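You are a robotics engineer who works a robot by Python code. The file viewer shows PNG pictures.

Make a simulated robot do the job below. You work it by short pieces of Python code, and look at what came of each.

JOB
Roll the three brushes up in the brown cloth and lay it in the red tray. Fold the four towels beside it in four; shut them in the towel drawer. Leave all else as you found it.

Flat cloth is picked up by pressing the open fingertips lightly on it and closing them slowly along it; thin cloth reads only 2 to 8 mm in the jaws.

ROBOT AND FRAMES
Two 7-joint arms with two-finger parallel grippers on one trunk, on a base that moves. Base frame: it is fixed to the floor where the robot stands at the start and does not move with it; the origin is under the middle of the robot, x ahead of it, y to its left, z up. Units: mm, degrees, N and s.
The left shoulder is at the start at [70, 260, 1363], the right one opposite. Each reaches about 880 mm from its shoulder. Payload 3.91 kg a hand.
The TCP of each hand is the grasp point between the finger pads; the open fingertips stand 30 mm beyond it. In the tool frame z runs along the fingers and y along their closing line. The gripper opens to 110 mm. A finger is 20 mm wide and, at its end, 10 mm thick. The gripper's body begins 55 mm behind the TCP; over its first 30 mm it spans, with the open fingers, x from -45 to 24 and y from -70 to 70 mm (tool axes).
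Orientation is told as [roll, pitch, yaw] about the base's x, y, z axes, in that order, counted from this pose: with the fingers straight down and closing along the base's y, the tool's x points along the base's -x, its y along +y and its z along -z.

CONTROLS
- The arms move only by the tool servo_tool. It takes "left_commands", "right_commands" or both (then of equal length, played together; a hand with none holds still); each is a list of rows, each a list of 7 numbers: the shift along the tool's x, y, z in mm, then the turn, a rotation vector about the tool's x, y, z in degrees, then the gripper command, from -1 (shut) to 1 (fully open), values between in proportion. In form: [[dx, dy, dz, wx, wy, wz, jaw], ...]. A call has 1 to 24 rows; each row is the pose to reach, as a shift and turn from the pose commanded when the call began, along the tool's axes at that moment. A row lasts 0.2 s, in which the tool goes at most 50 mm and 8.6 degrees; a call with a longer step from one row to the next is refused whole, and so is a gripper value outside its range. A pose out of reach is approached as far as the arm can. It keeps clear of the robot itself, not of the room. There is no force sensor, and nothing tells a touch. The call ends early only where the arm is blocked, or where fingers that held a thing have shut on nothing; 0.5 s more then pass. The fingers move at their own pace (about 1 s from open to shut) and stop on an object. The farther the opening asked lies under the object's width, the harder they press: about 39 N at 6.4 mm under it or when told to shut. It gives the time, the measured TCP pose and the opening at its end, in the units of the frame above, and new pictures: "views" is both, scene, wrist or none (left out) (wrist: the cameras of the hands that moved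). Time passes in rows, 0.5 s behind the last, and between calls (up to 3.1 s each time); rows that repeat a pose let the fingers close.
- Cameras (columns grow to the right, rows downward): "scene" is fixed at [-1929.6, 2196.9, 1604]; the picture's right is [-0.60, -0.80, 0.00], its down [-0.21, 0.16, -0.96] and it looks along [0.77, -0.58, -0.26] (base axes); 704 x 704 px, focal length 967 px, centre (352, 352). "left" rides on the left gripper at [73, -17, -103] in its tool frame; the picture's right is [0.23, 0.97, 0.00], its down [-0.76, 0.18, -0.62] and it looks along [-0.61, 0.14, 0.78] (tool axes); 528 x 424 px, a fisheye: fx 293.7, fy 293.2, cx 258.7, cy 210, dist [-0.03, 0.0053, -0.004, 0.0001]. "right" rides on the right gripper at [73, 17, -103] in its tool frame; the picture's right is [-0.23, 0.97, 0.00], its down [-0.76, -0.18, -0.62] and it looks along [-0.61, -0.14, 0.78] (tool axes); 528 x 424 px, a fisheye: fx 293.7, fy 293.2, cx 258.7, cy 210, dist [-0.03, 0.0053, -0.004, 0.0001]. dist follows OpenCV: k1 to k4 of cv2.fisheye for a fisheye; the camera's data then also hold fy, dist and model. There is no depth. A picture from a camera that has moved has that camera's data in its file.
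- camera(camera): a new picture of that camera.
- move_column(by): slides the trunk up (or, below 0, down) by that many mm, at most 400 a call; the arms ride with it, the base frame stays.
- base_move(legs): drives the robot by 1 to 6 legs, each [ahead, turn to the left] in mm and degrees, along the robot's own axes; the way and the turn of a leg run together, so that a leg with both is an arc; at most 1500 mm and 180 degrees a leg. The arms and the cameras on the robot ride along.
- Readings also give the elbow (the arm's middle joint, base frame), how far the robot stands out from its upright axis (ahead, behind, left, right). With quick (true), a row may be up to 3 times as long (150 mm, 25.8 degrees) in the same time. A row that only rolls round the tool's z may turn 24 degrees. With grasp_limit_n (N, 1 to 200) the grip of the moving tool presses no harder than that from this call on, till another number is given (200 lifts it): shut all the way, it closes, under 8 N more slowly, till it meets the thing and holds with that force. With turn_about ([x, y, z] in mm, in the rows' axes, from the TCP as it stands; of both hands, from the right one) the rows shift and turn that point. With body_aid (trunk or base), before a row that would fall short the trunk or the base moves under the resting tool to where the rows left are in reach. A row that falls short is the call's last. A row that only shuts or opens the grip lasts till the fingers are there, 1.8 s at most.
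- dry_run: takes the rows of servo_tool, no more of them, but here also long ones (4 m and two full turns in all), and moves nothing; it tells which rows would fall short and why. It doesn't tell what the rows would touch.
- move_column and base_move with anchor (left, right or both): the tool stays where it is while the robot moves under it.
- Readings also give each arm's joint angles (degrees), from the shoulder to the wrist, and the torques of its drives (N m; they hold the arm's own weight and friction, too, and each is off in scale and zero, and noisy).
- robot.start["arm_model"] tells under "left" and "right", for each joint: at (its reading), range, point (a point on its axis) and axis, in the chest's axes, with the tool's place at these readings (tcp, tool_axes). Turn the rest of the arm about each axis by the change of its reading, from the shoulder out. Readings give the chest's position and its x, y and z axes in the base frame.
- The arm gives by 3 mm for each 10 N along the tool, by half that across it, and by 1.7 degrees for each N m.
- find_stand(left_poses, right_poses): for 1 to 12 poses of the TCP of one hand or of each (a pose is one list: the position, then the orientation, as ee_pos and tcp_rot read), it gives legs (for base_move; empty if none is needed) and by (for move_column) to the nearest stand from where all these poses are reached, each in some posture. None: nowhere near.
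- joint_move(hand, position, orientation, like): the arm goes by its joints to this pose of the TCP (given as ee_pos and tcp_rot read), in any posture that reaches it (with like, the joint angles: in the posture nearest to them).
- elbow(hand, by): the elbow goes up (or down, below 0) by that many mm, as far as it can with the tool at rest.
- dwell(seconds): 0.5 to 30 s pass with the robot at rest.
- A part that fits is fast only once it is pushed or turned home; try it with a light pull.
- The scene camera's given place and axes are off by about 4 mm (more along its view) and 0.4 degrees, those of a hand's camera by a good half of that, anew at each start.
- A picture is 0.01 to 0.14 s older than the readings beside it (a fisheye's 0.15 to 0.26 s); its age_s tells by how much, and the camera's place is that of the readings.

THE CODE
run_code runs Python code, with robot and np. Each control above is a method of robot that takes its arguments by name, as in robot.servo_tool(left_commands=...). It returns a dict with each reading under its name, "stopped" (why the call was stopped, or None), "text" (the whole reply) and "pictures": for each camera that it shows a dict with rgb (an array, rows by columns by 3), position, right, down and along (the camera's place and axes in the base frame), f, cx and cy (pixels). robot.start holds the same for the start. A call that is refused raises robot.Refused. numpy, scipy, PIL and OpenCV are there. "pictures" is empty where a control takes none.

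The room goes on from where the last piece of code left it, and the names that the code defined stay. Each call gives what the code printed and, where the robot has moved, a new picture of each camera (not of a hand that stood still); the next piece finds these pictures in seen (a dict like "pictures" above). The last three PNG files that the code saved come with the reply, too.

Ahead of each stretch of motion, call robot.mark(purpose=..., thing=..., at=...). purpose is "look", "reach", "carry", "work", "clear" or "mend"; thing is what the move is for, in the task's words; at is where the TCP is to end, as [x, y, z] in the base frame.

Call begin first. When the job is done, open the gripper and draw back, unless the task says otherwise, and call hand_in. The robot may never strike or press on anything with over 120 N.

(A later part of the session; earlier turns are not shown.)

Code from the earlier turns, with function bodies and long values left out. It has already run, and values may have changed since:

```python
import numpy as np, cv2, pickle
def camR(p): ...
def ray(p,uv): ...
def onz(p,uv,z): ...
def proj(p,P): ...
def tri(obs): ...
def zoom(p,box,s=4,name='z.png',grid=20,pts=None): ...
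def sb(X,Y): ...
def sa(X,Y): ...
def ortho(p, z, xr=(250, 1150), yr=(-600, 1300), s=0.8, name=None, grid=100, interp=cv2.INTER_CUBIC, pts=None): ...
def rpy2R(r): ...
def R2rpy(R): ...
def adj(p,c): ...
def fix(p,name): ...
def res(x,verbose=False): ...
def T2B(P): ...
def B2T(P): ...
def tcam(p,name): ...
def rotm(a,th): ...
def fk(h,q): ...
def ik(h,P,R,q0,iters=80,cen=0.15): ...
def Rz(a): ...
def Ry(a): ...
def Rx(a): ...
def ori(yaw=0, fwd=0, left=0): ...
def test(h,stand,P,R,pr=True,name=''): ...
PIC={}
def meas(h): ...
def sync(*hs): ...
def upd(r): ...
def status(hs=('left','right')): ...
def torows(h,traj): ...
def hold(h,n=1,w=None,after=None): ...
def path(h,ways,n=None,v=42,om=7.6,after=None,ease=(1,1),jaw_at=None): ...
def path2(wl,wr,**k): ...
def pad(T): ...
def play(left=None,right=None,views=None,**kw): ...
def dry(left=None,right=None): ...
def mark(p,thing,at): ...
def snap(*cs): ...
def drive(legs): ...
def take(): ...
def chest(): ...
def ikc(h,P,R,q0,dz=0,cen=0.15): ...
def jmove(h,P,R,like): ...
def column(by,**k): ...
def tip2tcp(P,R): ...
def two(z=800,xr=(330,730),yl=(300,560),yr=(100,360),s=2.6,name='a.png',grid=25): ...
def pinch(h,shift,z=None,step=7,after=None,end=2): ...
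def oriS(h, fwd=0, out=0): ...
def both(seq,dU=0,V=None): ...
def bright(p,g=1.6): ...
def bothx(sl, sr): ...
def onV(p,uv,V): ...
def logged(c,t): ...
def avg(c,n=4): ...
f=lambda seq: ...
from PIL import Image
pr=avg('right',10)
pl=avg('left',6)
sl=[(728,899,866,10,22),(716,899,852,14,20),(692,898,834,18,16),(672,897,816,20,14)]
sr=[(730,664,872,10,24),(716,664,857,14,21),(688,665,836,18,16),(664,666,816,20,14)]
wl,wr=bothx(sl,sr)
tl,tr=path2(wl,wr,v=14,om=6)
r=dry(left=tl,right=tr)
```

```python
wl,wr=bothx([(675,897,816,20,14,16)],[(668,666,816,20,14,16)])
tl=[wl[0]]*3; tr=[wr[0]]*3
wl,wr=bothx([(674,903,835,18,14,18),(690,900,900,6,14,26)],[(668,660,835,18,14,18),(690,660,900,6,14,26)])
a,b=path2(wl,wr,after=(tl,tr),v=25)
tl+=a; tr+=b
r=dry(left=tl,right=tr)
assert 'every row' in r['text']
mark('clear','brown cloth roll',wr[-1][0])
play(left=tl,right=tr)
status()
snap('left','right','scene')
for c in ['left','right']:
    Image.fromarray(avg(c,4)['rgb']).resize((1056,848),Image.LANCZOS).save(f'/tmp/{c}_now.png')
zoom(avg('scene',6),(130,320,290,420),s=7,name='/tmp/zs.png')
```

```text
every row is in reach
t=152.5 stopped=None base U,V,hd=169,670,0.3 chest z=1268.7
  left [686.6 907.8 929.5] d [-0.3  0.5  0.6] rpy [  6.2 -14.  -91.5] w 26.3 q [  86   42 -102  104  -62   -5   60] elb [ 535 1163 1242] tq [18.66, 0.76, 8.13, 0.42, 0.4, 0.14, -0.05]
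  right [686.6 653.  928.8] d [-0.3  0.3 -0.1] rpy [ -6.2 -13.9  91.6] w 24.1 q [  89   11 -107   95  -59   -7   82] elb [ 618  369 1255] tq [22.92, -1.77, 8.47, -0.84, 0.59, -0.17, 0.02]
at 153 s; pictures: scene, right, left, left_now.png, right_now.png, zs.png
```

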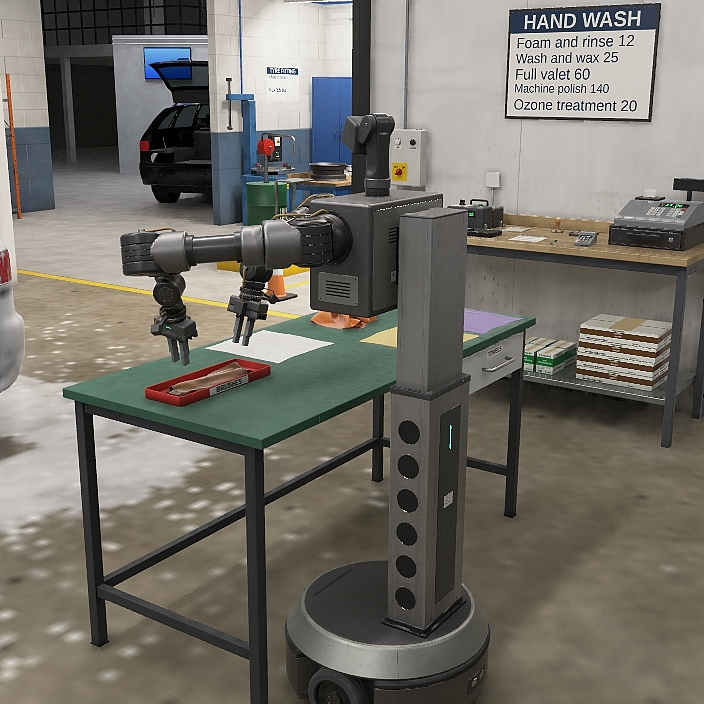

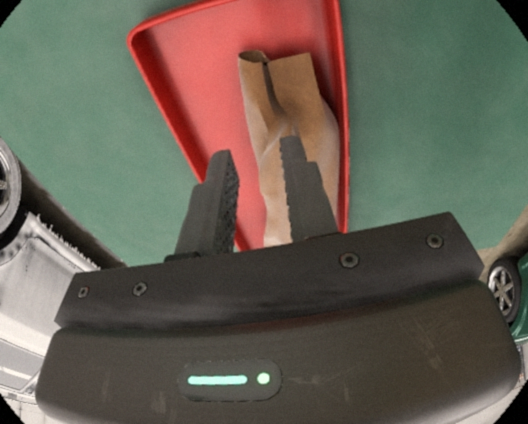

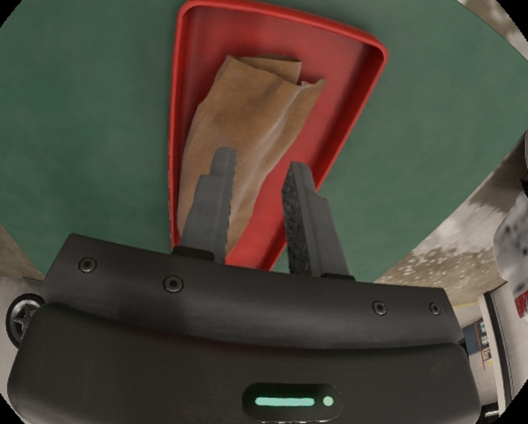

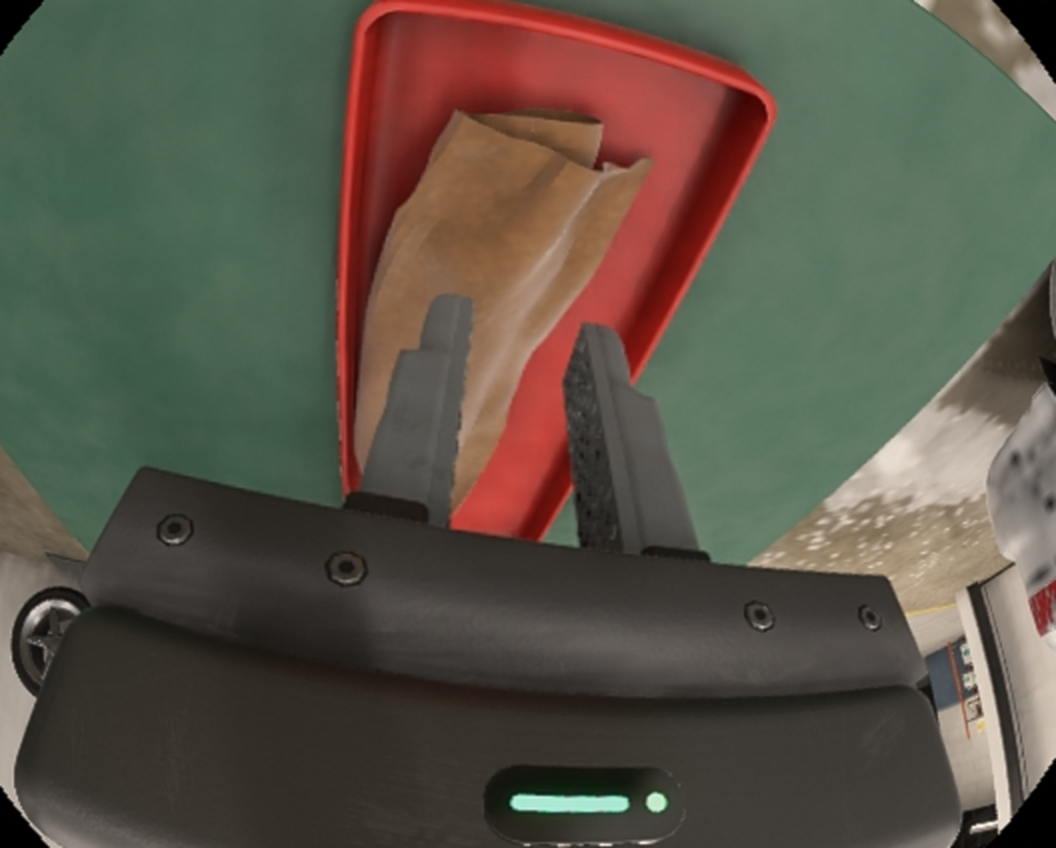

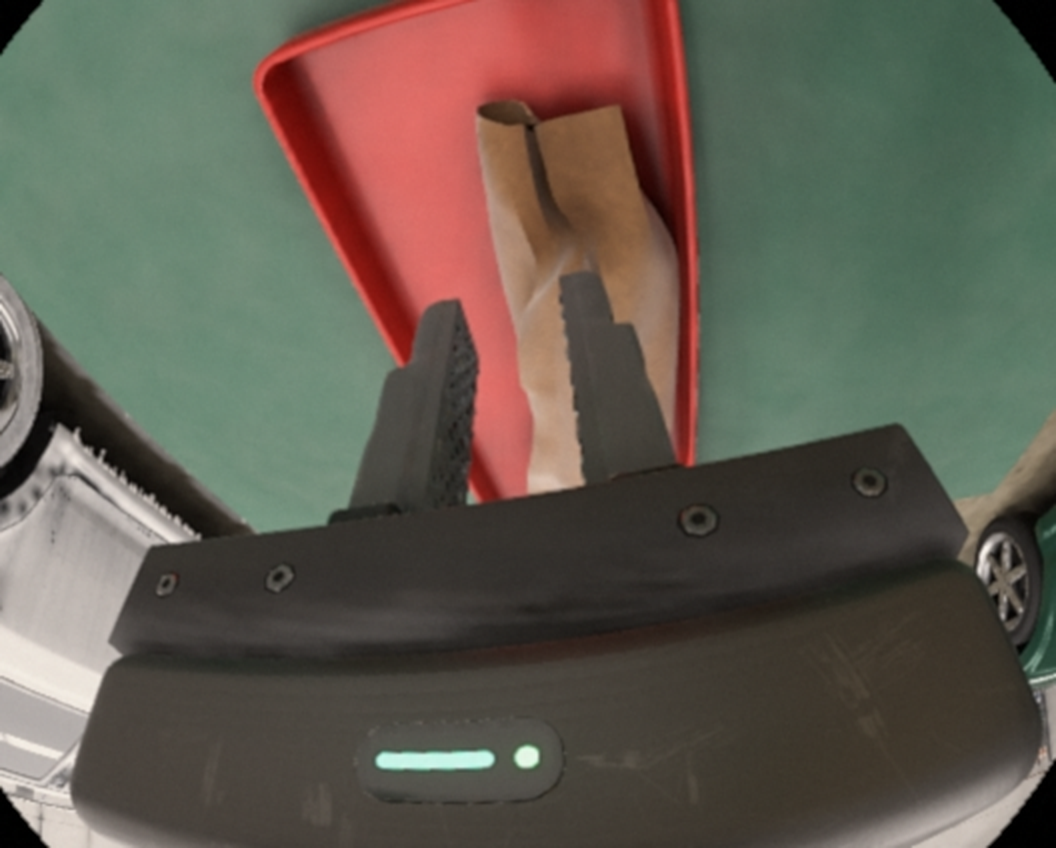

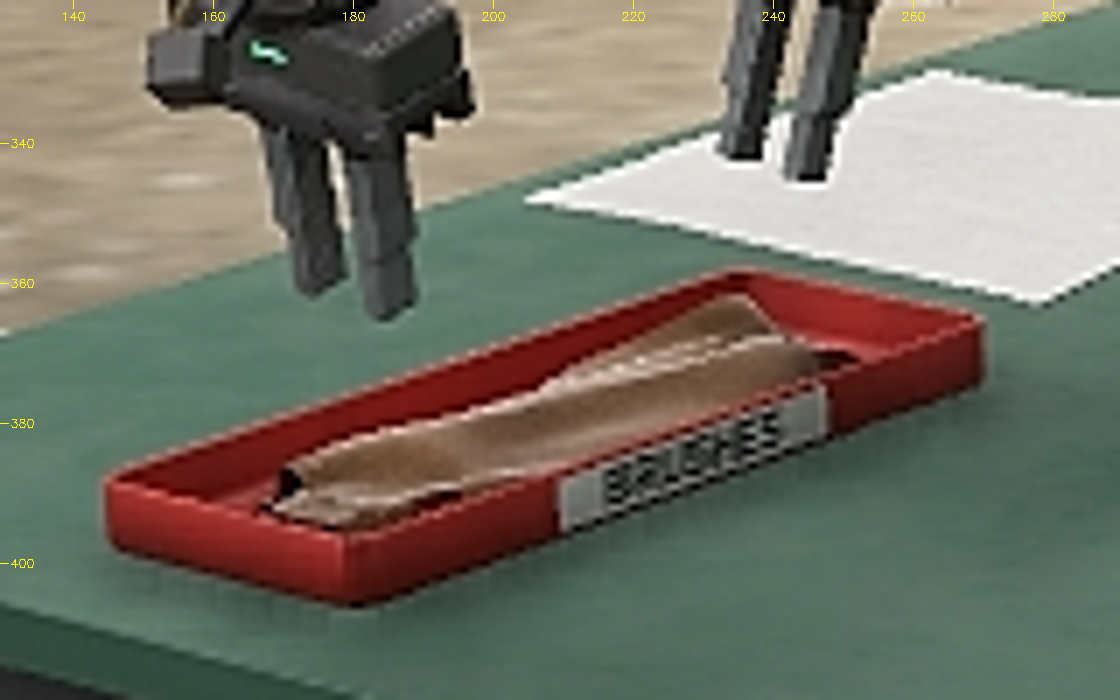

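```python
pr=avg('right',12); pl=avg('left',8)
PR1,PL1=pr,pl
zoom(bright(pr,1.3) ,(210,30,370,250),s=5,name='/tmp/zr.png')
zoom(bright(pl,1.4),(160,30,350,270),s=5,name='/tmp/zl.png')
a=ortho(bright(pl,1.3) if isinstance(bright(pl,1.3),dict) else dict(pl,rgb=bright(pl,1.3)),815,xr=(610,790),yr=(720,980),s=3,grid=25)
b=ortho(pr,815,xr=(610,790),yr=(580,840),s=3,grid=25)
Image.fromarray(np.hstack([a,b])).save('/tmp/o.png')
```

```text
at 153 s; pictures: zr.png, zl.png, o.png
```

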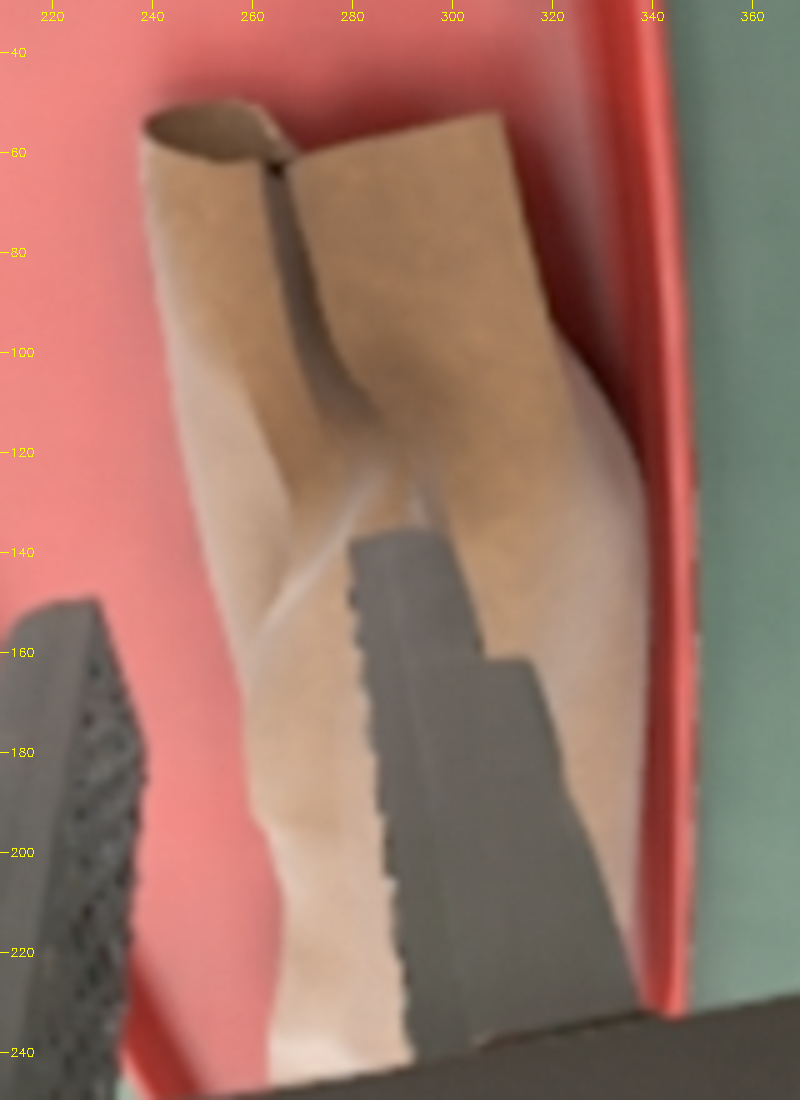

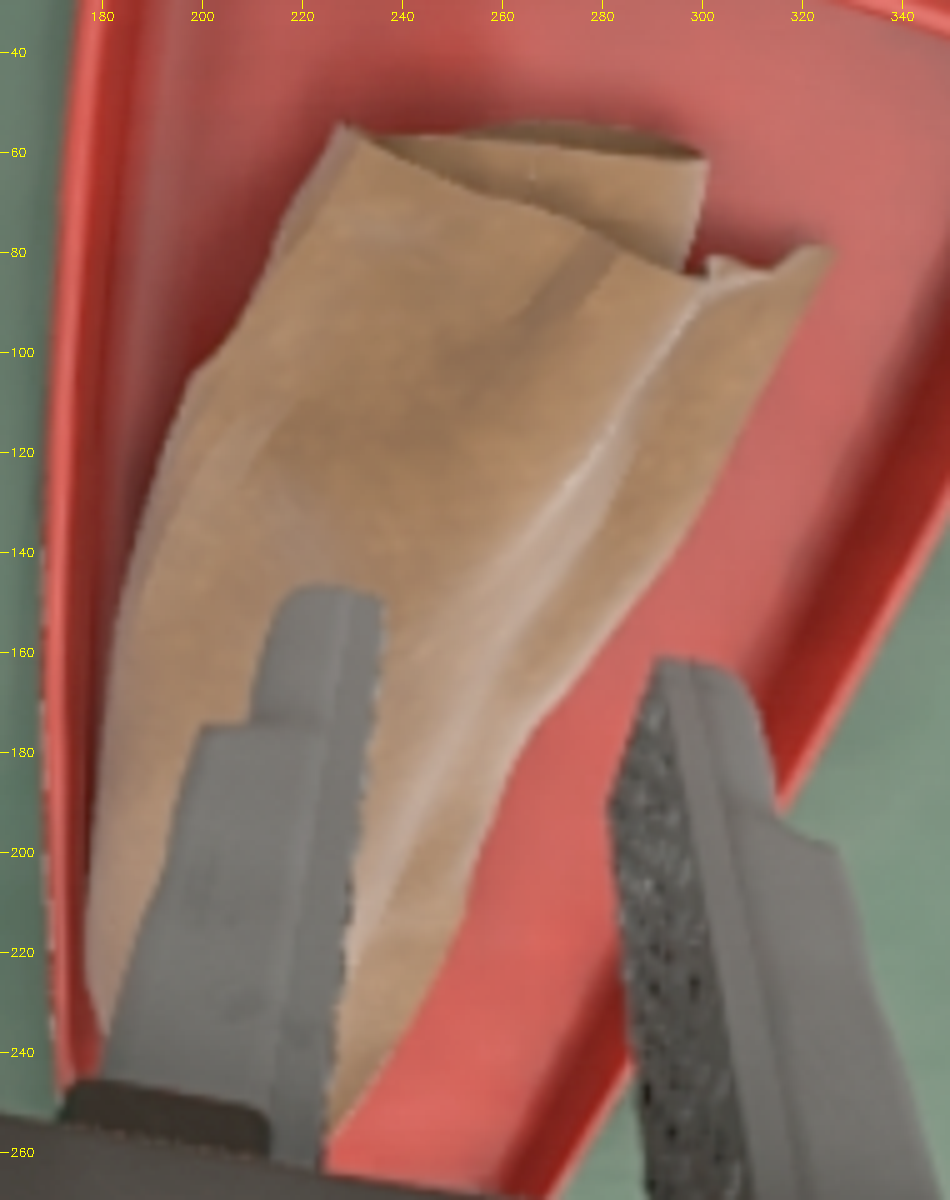

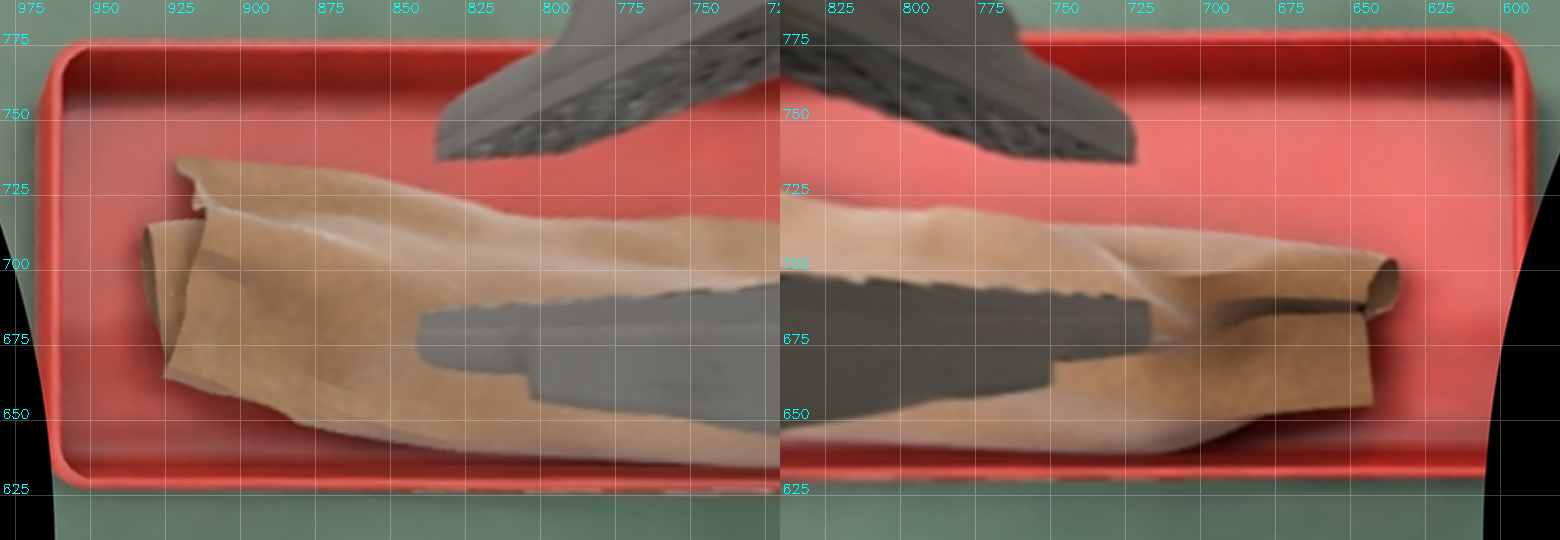

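```python
ps=avg('scene',12); PS1=ps
zoom(ps,(155,345,265,405),s=12,name='/tmp/zs.png',grid=10)
print(tri([(ps,(235.5,362)),(PR1,(250,61))]))
print(tri([(ps,(171,386)),(PL1,(301,81))]))
print(tri([(ps,(167,392)),(PL1,(326,79))]))
print(tri([(ps,(168.5,392)),(PL1,(301,61))]))
print(tri([(ps,(180,394)),(PL1,(228,54))]))
print(tri([(ps,(251,371)),(PR1,(309,52))]))
for z in (804,815,825):
    print(z,[np.round(onz(PL1,uv,z)) for uv in [(326,79),(300,130),(268,172),(250,220),(228,255)]])
    print(z,[np.round(onz(PR1,uv,z)) for uv in [(238,55),(244,100),(258,160),(266,210),(263,245)]])
```

```text
(array([705.4, 644.5, 833.1]), [array([4.6, 1.7]), array([-13.8,  16.1])])
(array([713.1, 922.2, 832.8]), [array([-0.6,  0.1]), array([-2.1,  1.3])])
(array([737.1, 917. , 810.1]), [array([-1.2,  0.1]), array([-3.8,  2. ])])
(array([713.2, 931.6, 818.4]), [array([-0.4,  0.1]), array([-1.3,  0.8])])
(array([666. , 931.3, 822.4]), [array([ 0.9, -0.3]), array([ 2.8, -2.5])])
(array([658.8, 644.2, 817.7]), [array([1.5, 0.3]), array([-4.5,  4.5])])
804 [array([742., 917., 804.]), array([738., 862., 804.]), array([723., 805., 804.]), array([722., 721., 804.]), array([707., 627., 804.])]
804 [array([706., 640., 804.]), array([712., 681., 804.]), array([716., 750., 804.]), array([725., 831., 804.]), array([745., 912., 804.])]
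815 [array([737., 922., 815.]), array([733., 870., 815.]), array([719., 816., 815.]), array([718., 736., 815.]), array([705., 648., 815.])]
815 [array([704., 636., 815.]), array([709., 674., 815.]), array([713., 740., 815.]), array([721., 816., 815.]), array([741., 893., 815.])]
825 [array([733., 926., 825.]), array([729., 877., 825.]), array([716., 826., 825.]), array([715., 751., 825.]), array([702., 667., 825.])]
825 [array([702., 632., 825.]), array([707., 669., 825.]), array([711., 731., 825.]), array([718., 803., 825.]), array([737., 876., 825.])]
at 153 s; pictures: zs.png
```

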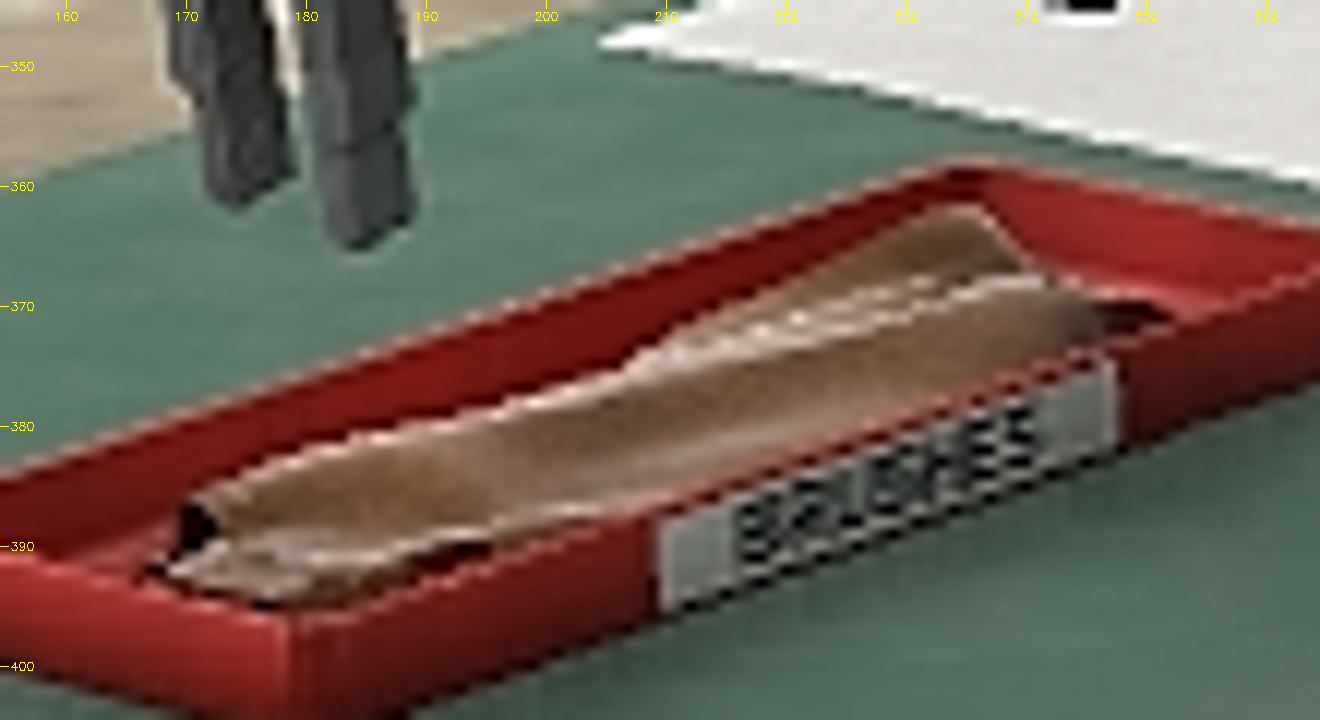

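```python
wl,wr=bothx([(730,897,868,0,14,44)],[(742,690,868,-8,24,30)])
tl,tr=path2(wl,wr,v=25)
r=dry(left=tl,right=tr)
assert 'every row' in r['text']
mark('reach','tail of the brown cloth',wr[-1][0])
play(left=tl,right=tr)
status()
snap('left','right','scene')
pr=avg('right',12); pl=avg('left',8)
PR2,PL2=pr,pl
zoom(bright(pr,1.3) ,(200,0,420,260),s=4,name='/tmp/zr.png')
zoom(bright(pl,1.4),(110,20,350,270),s=4,name='/tmp/zl.png')
a=ortho(dict(pl,rgb=bright(pl,1.3)),818,xr=(610,790),yr=(720,980),s=3,grid=25)
b=ortho(pr,818,xr=(610,790),yr=(580,840),s=3,grid=25)
Image.fromarray(np.hstack([a,b])).save('/tmp/o.png')
```

```text
every row is in reach
t=154.4 stopped=None base U,V,hd=169,670,0.3 chest z=1268.7
  left [730.1 905.1 897.4] d [0.1 0.9 0.3] rpy [  0.2 -14.  -90.1] w 42.5 q [  84   34 -103   85  -62    5   51] elb [ 563 1120 1227] tq [21.07, 0.85, 7.81, -0.42, 0.27, 0.25, -0.14]
  right [746.  678.4 895.5] d [0.2 0.6 0.4] rpy [  8.5 -23.8  86.4] w 30.0 q [  83    5 -106   63  -54   19   65] elb [ 616  407 1213] tq [23.85, -1.76, 7.25, -1.44, 0.71, 0.26, 0.02]
Traceback (most recent call last):
  File "code78", line 13, in <module>
    a=ortho(dict(pl,rgb=bright(pl,1.3)),818,xr=(610,790),yr=(720,980),s=3,grid=25)
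  File "code3", line 9, in ortho
    im=cv2.remap(p['rgb'],uv[...,0],uv[...,1],interp)
cv2.error: OpenCV(4.12.0) :-1: error: (-5:Bad argument) in function 'remap'
> Overload resolution failed:
>  - src is not a numpy array, neither a scalar
>  - Expected Ptr<cv::UMat> for argument 'src'
at 154 s; pictures: scene, right, left, zr.png, zl.png
```

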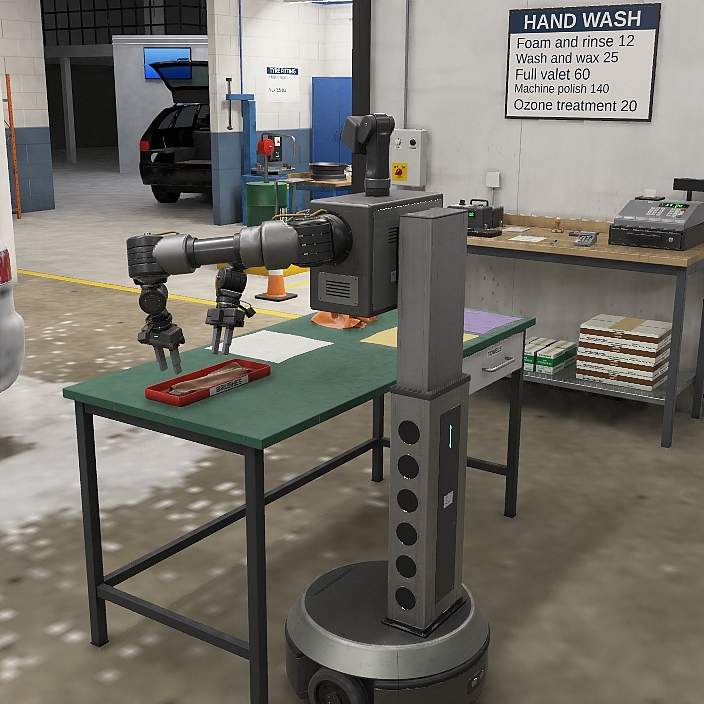

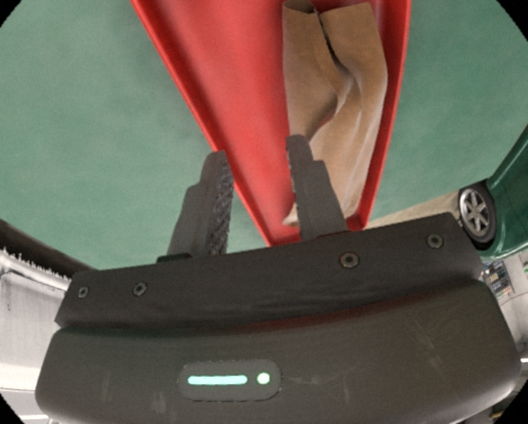

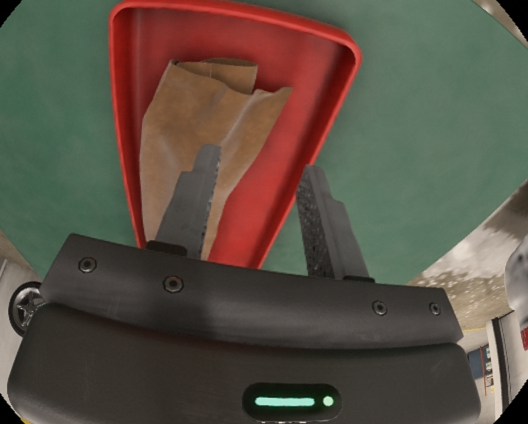

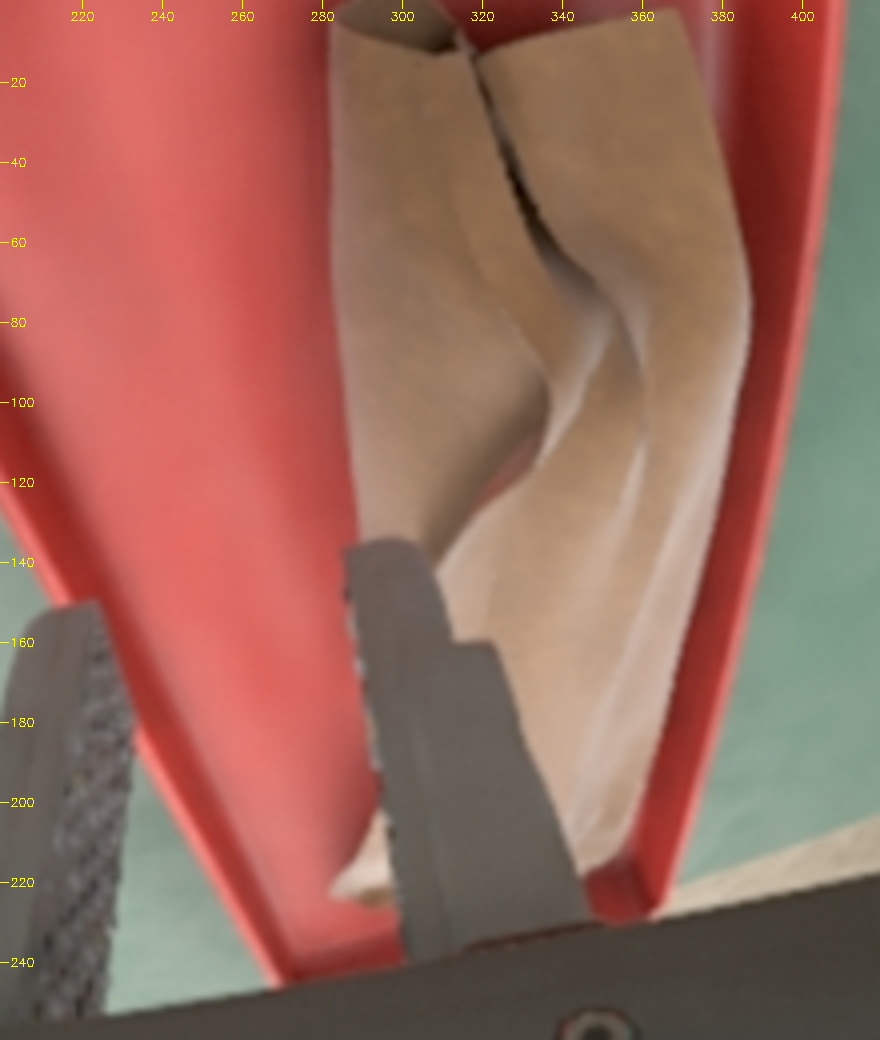

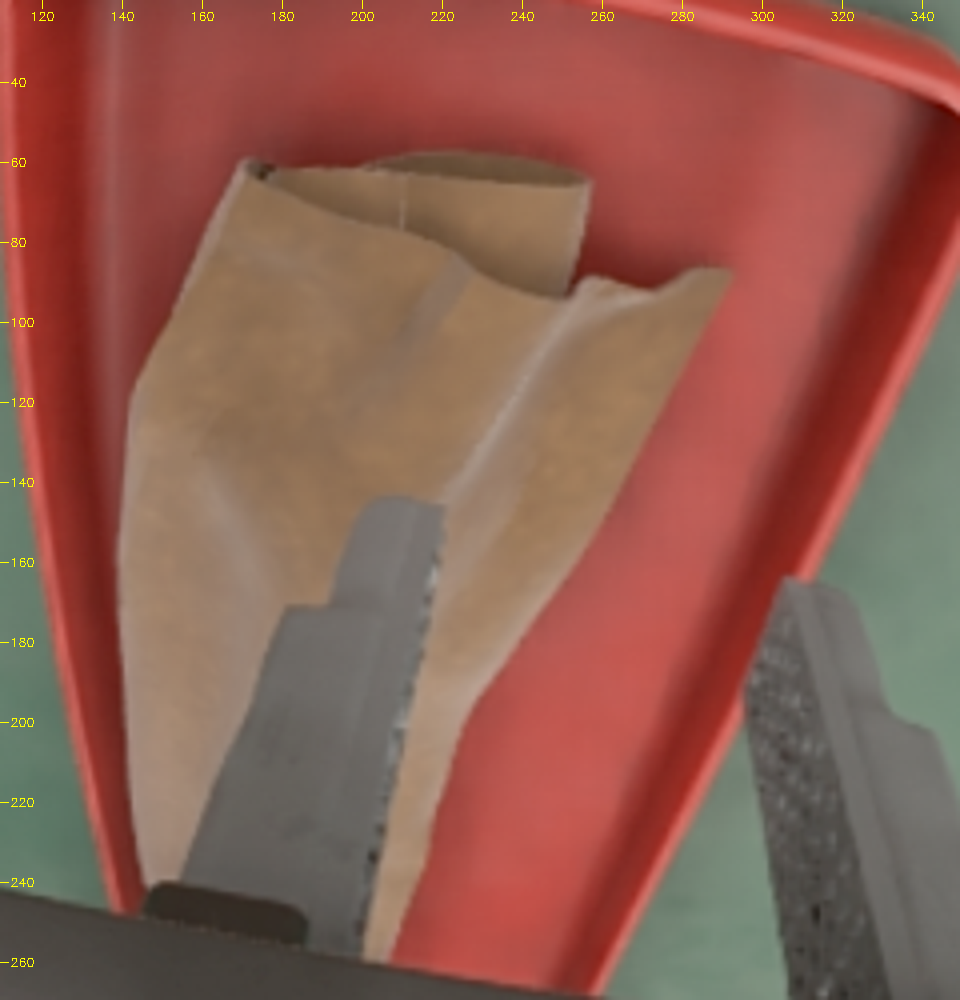

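```python
def epi(pa,uv,pb,zs=(805,815,825,835,845)):
    return np.array([proj(pb,onz(pa,uv,z)) for z in zs])
feat=[(309,13),(335,95),(334,116),(310,140),(351,78),(369,2)]
pts=np.vstack([epi(PR2,f,PR1) for f in feat])
def enh(p,box,lo=1,hi=99):
    x0,y0,x1,y1=box; g=p['rgb'].astype(float); c=g[y0:y1,x0:x1]
    a,b=np.percentile(c[...,1],lo),np.percentile(c[...,1],hi)
    return np.clip((g-a*0.8)/(b-a*0.8)*255,0,255).astype(np.uint8)
zoom(PR1,(225,40,345,200),s=7,name='/tmp/zr.png',pts=pts)
zoom(PR2,(275,0,395,160),s=7,name='/tmp/zl.png',pts=feat)
for f in feat: print(f,[np.round(onz(PR2,f,z)) for z in (815,825,835)])
print(tri([(PL1,(301,81)),(PL2,(257,89))]),tri([(PL1,(326,79)),(PL2,(292,87))]),tri([(PL1,(301,61)),(PL2,(257,65))]),tri([(PL1,(268,172)),(PL2,(228,194))]))
```

```text
(309, 13) [array([692., 645., 815.]), array([695., 640., 825.]), array([698., 635., 835.])]
(335, 95) [array([679., 714., 815.]), array([683., 704., 825.]), array([687., 694., 835.])]
(334, 116) [array([680., 735., 815.]), array([684., 724., 825.]), array([688., 713., 835.])]
(310, 140) [array([701., 755., 815.]), array([704., 742., 825.]), array([707., 730., 835.])]
(351, 78) [array([667., 701., 815.]), array([672., 692., 825.]), array([677., 684., 835.])]
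(369, 2) [array([654., 644., 815.]), array([660., 639., 825.]), array([666., 634., 835.])]
(array([720.6, 914.2, 812.1]), [array([-0. , -0.5]), array([-0. ,  0.7])]) (array([743.3, 915.4, 800.1]), [array([-0. , -0.4]), array([-0. ,  0.5])]) (array([717.2, 928.4, 806.8]), [array([ 0. , -0.6]), array([-0. ,  0.7])]) (array([717.1, 823.8, 823.1]), [array([0.2, 0.6]), array([-0.1, -0.6])])
at 154 s; pictures: zr.png, zl.png
```

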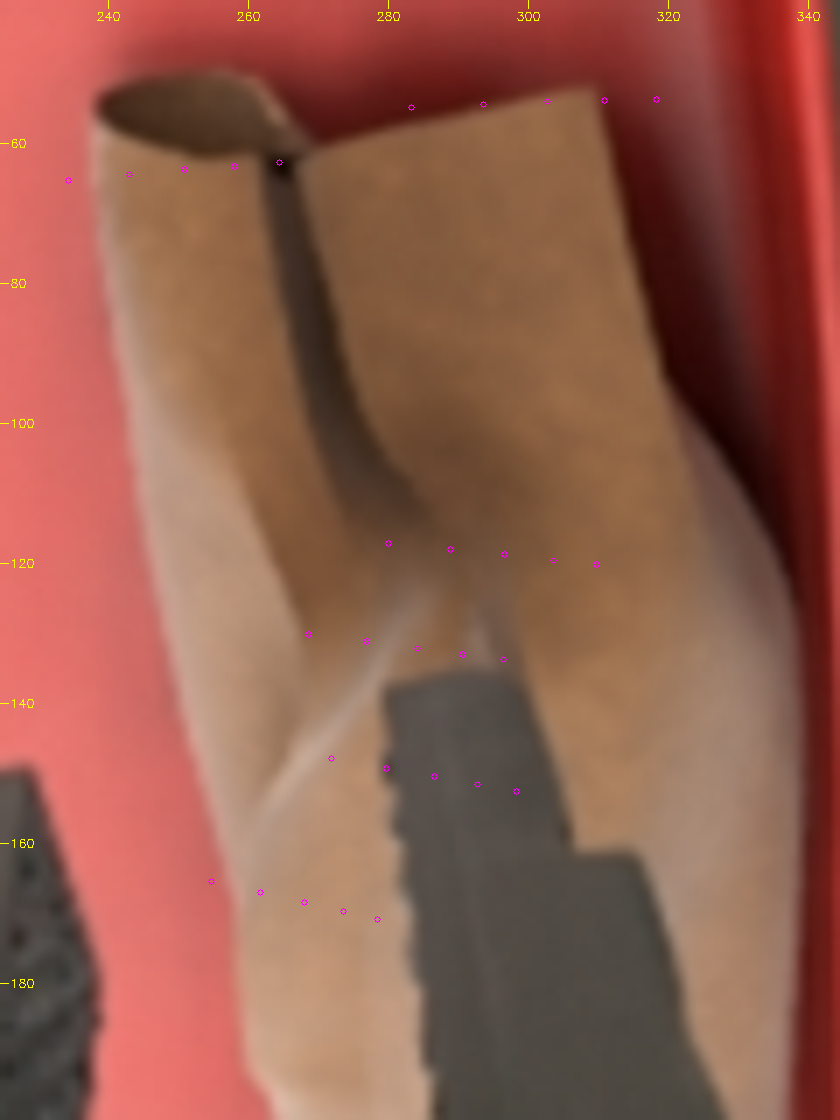

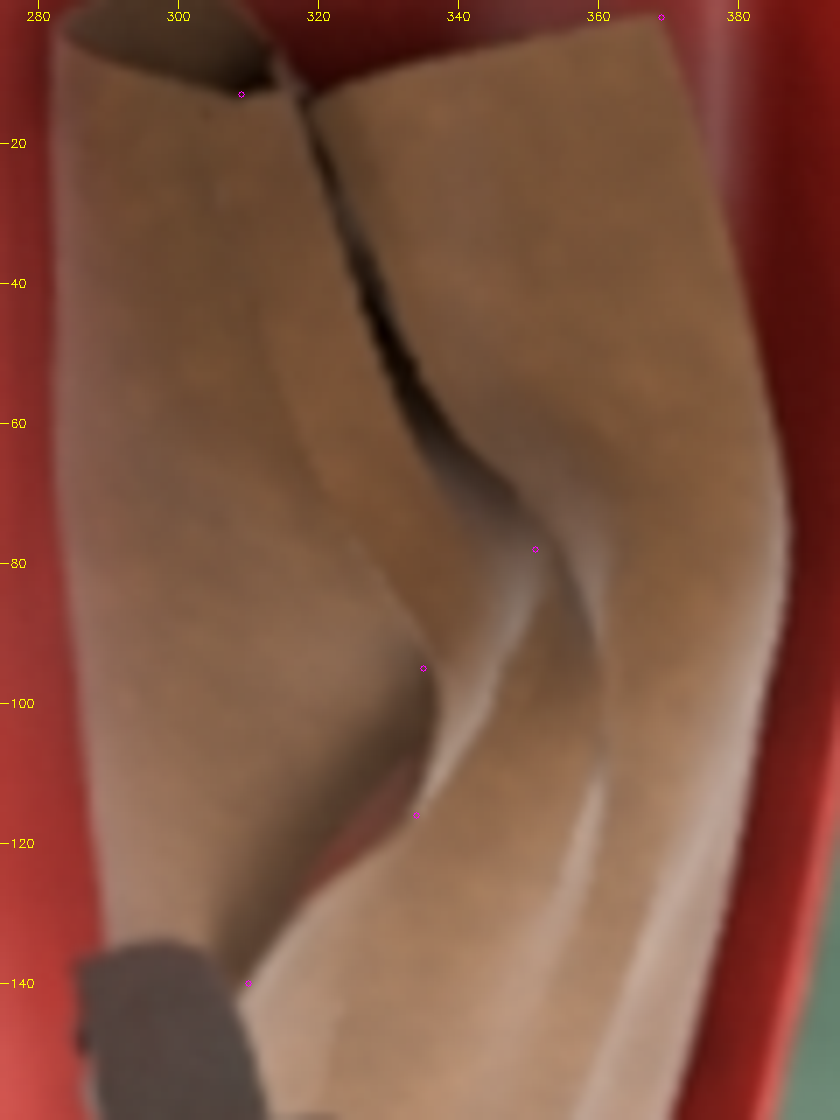

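```python
P=np.array([(693,700,848),(709,724,840),(691,684,845),(677,684,836),(655,644,816),(695,640,825),(720,914,812),(717,824,823),(634,780,828),(763,780,828)],float)
zoom(PS1,(155,345,265,405),s=12,name='/tmp/zs.png',grid=10,pts=proj(PS1,P))
print(np.round(proj(PS1,P),1))
print(PR1['position'],PR2['position'],PL1['position'],PL2['position'],PS1['position'])
# dense stereo by plane sweep
def sweep(pa,pb,xr,yr,zs,s=1.5,win=9):
    cost=[]
    for z in zs:
        a=ortho(pa,z,xr=xr,yr=yr,s=s,grid=0).astype(np.float32); b=ortho(pb,z,xr=xr,yr=yr,s=s,grid=0).astype(np.float32)
        a=a.mean(2); b=b.mean(2)
        ma=cv2.blur(a,(win,win)); mb=cv2.blur(b,(win,win))
        ab=cv2.blur(a*b,(win,win))-ma*mb; aa=cv2.blur(a*a,(win,win))-ma*ma; bb=cv2.blur(b*b,(win,win))-mb*mb
        cost.append(ab/np.sqrt((aa+.3)*(bb+.3)))
    return np.array(cost)
rows=[]
for z in (815,830,845):
    rows.append(np.hstack([ortho(p,z,xr=(630,740),yr=(625,790),s=3.2,grid=25) for p in (PR1,PR2)]))
Image.fromarray(np.vstack(rows)).save('/tmp/o.png')
```

```text
[[230.6 363.7]
 [220.8 367.3]
 [234.8 363.5]
 [238.6 367.3]
 [253.6 372.1]
 [243.9 366.6]
 [171.  392.3]
 [194.7 380.8]
 [227.7 380.3]
 [193.5 372.8]]
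[ 663.1  560.1 1008.7] [739.3 572.7 961.4] [ 659.1 1005.8 1005.4] [ 710.7 1003.1  975.9] [-1099.4  2709.3  1604.2]
at 154 s; pictures: zs.png, o.png
```

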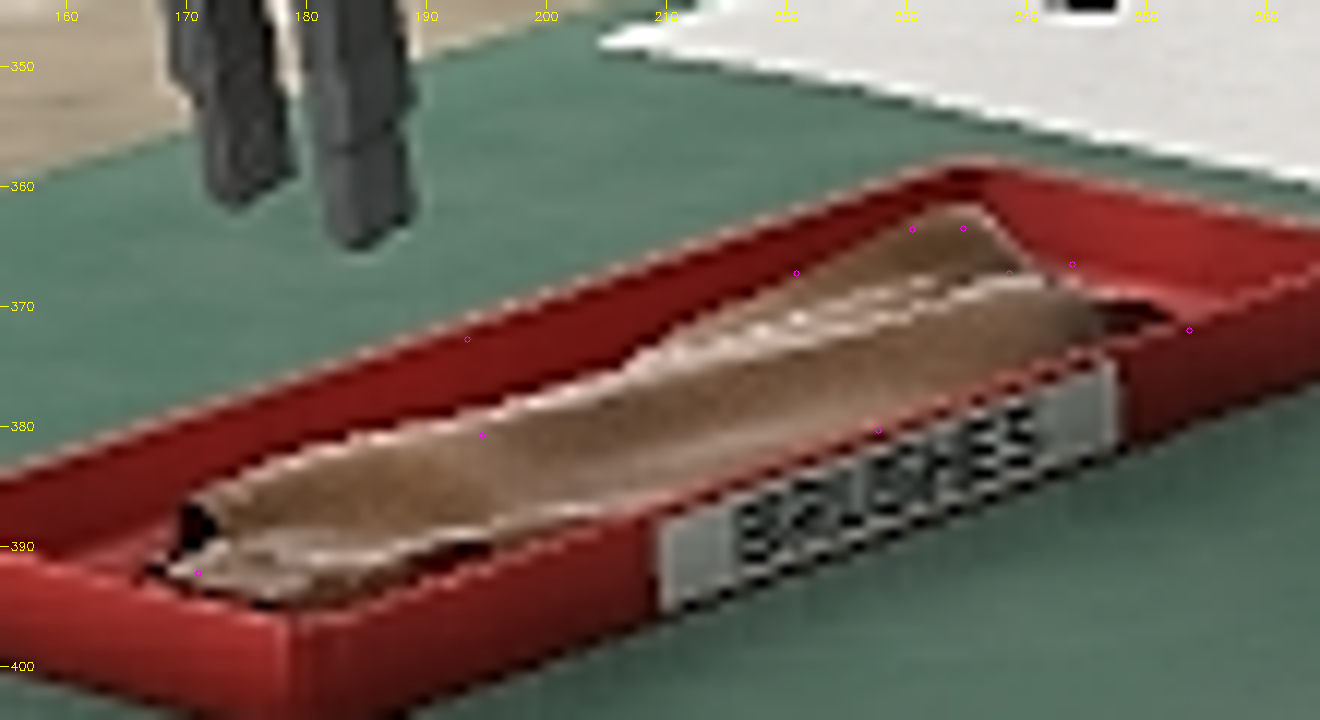

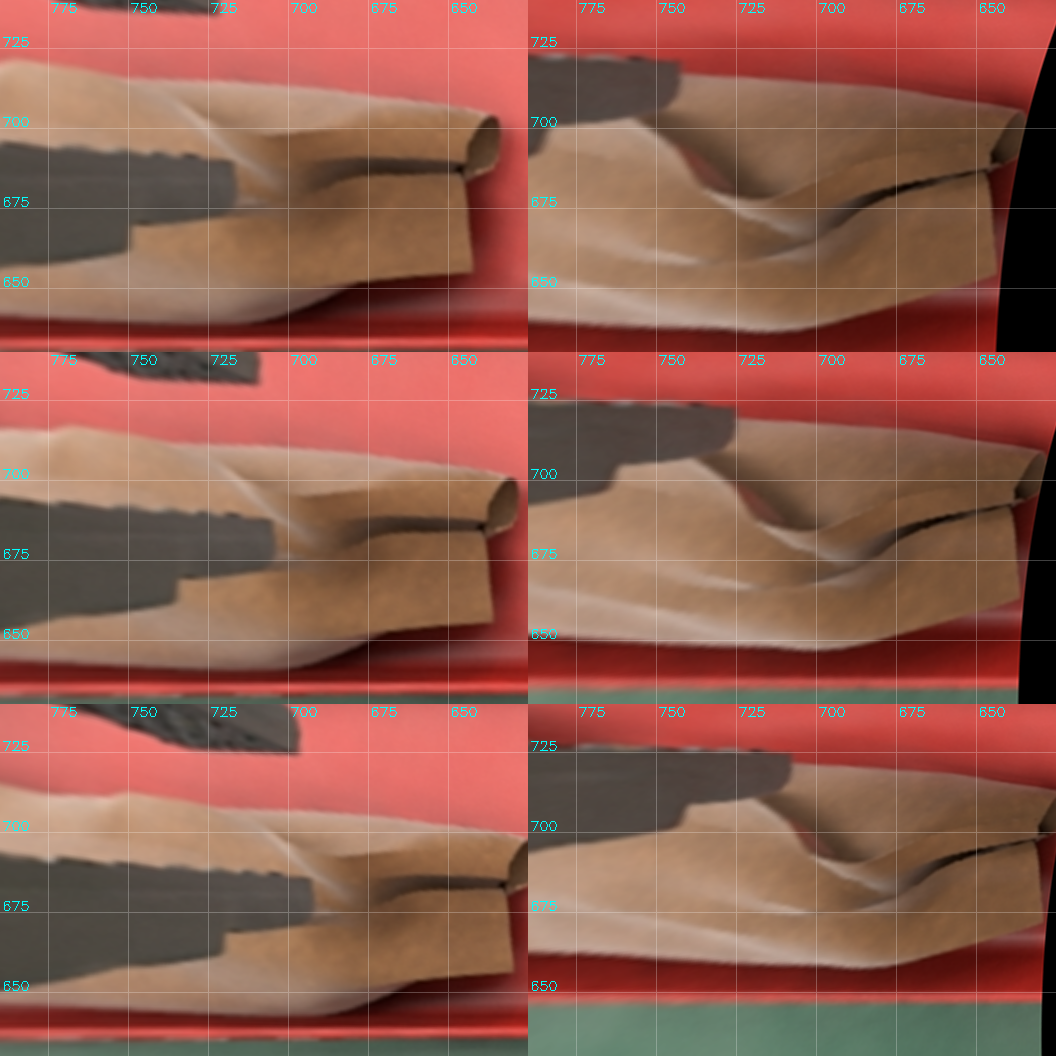

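```python
wl,wr=bothx([(719,900,840,0,12,34),(718,900,820,0,12,34)],[(700,704,864,0,16,36),(691,706,852,0,12,36),(691,706,833,0,12,36)])
tl,tr=path2(wl,wr,v=22)
tl+=pinch('left',[6,0,0],after=tl,step=7,end=3); tr+=pinch('right',[2,0,0],after=tr,step=8,end=3)
r=dry(left=tl,right=tr)
assert 'every row' in r['text']
mark('reach','tail of the brown cloth',wr[-1][0])
play(left=tl,right=tr)
status()
snap('left','right','scene')
for c in ['left','right']:
    Image.fromarray(avg(c,4)['rgb']).resize((1056,848),Image.LANCZOS).save(f'/tmp/{c}_now.png')
zoom(avg('scene',6),(130,320,290,420),s=7,name='/tmp/zs.png')
```

```text
every row is in reach
t=156.8 stopped=None base U,V,hd=169,670,0.3 chest z=1270.0
  left [724.2 906.8 849.2] d [ 0.2  0.5 -0.1] rpy [ -0.1 -12.1 -90. ] w 0.0 q [  79   32 -105   81  -60    2   48] elb [ 564 1109 1199] tq [21.53, 1.38, 7.39, 0.21, 0.13, 0.2, 0.0]
  right [692.6 700.  862.6] d [-0.4  0.2  0.3] rpy [  0.  -12.   89.7] w 1.9 q [  82    0 -110   75  -57    0   76] elb [ 614  441 1209] tq [23.15, -2.73, 8.35, -1.62, 0.4, 0.09, 0.01]
at 157 s; pictures: scene, right, left, left_now.png, right_now.png, zs.png
```

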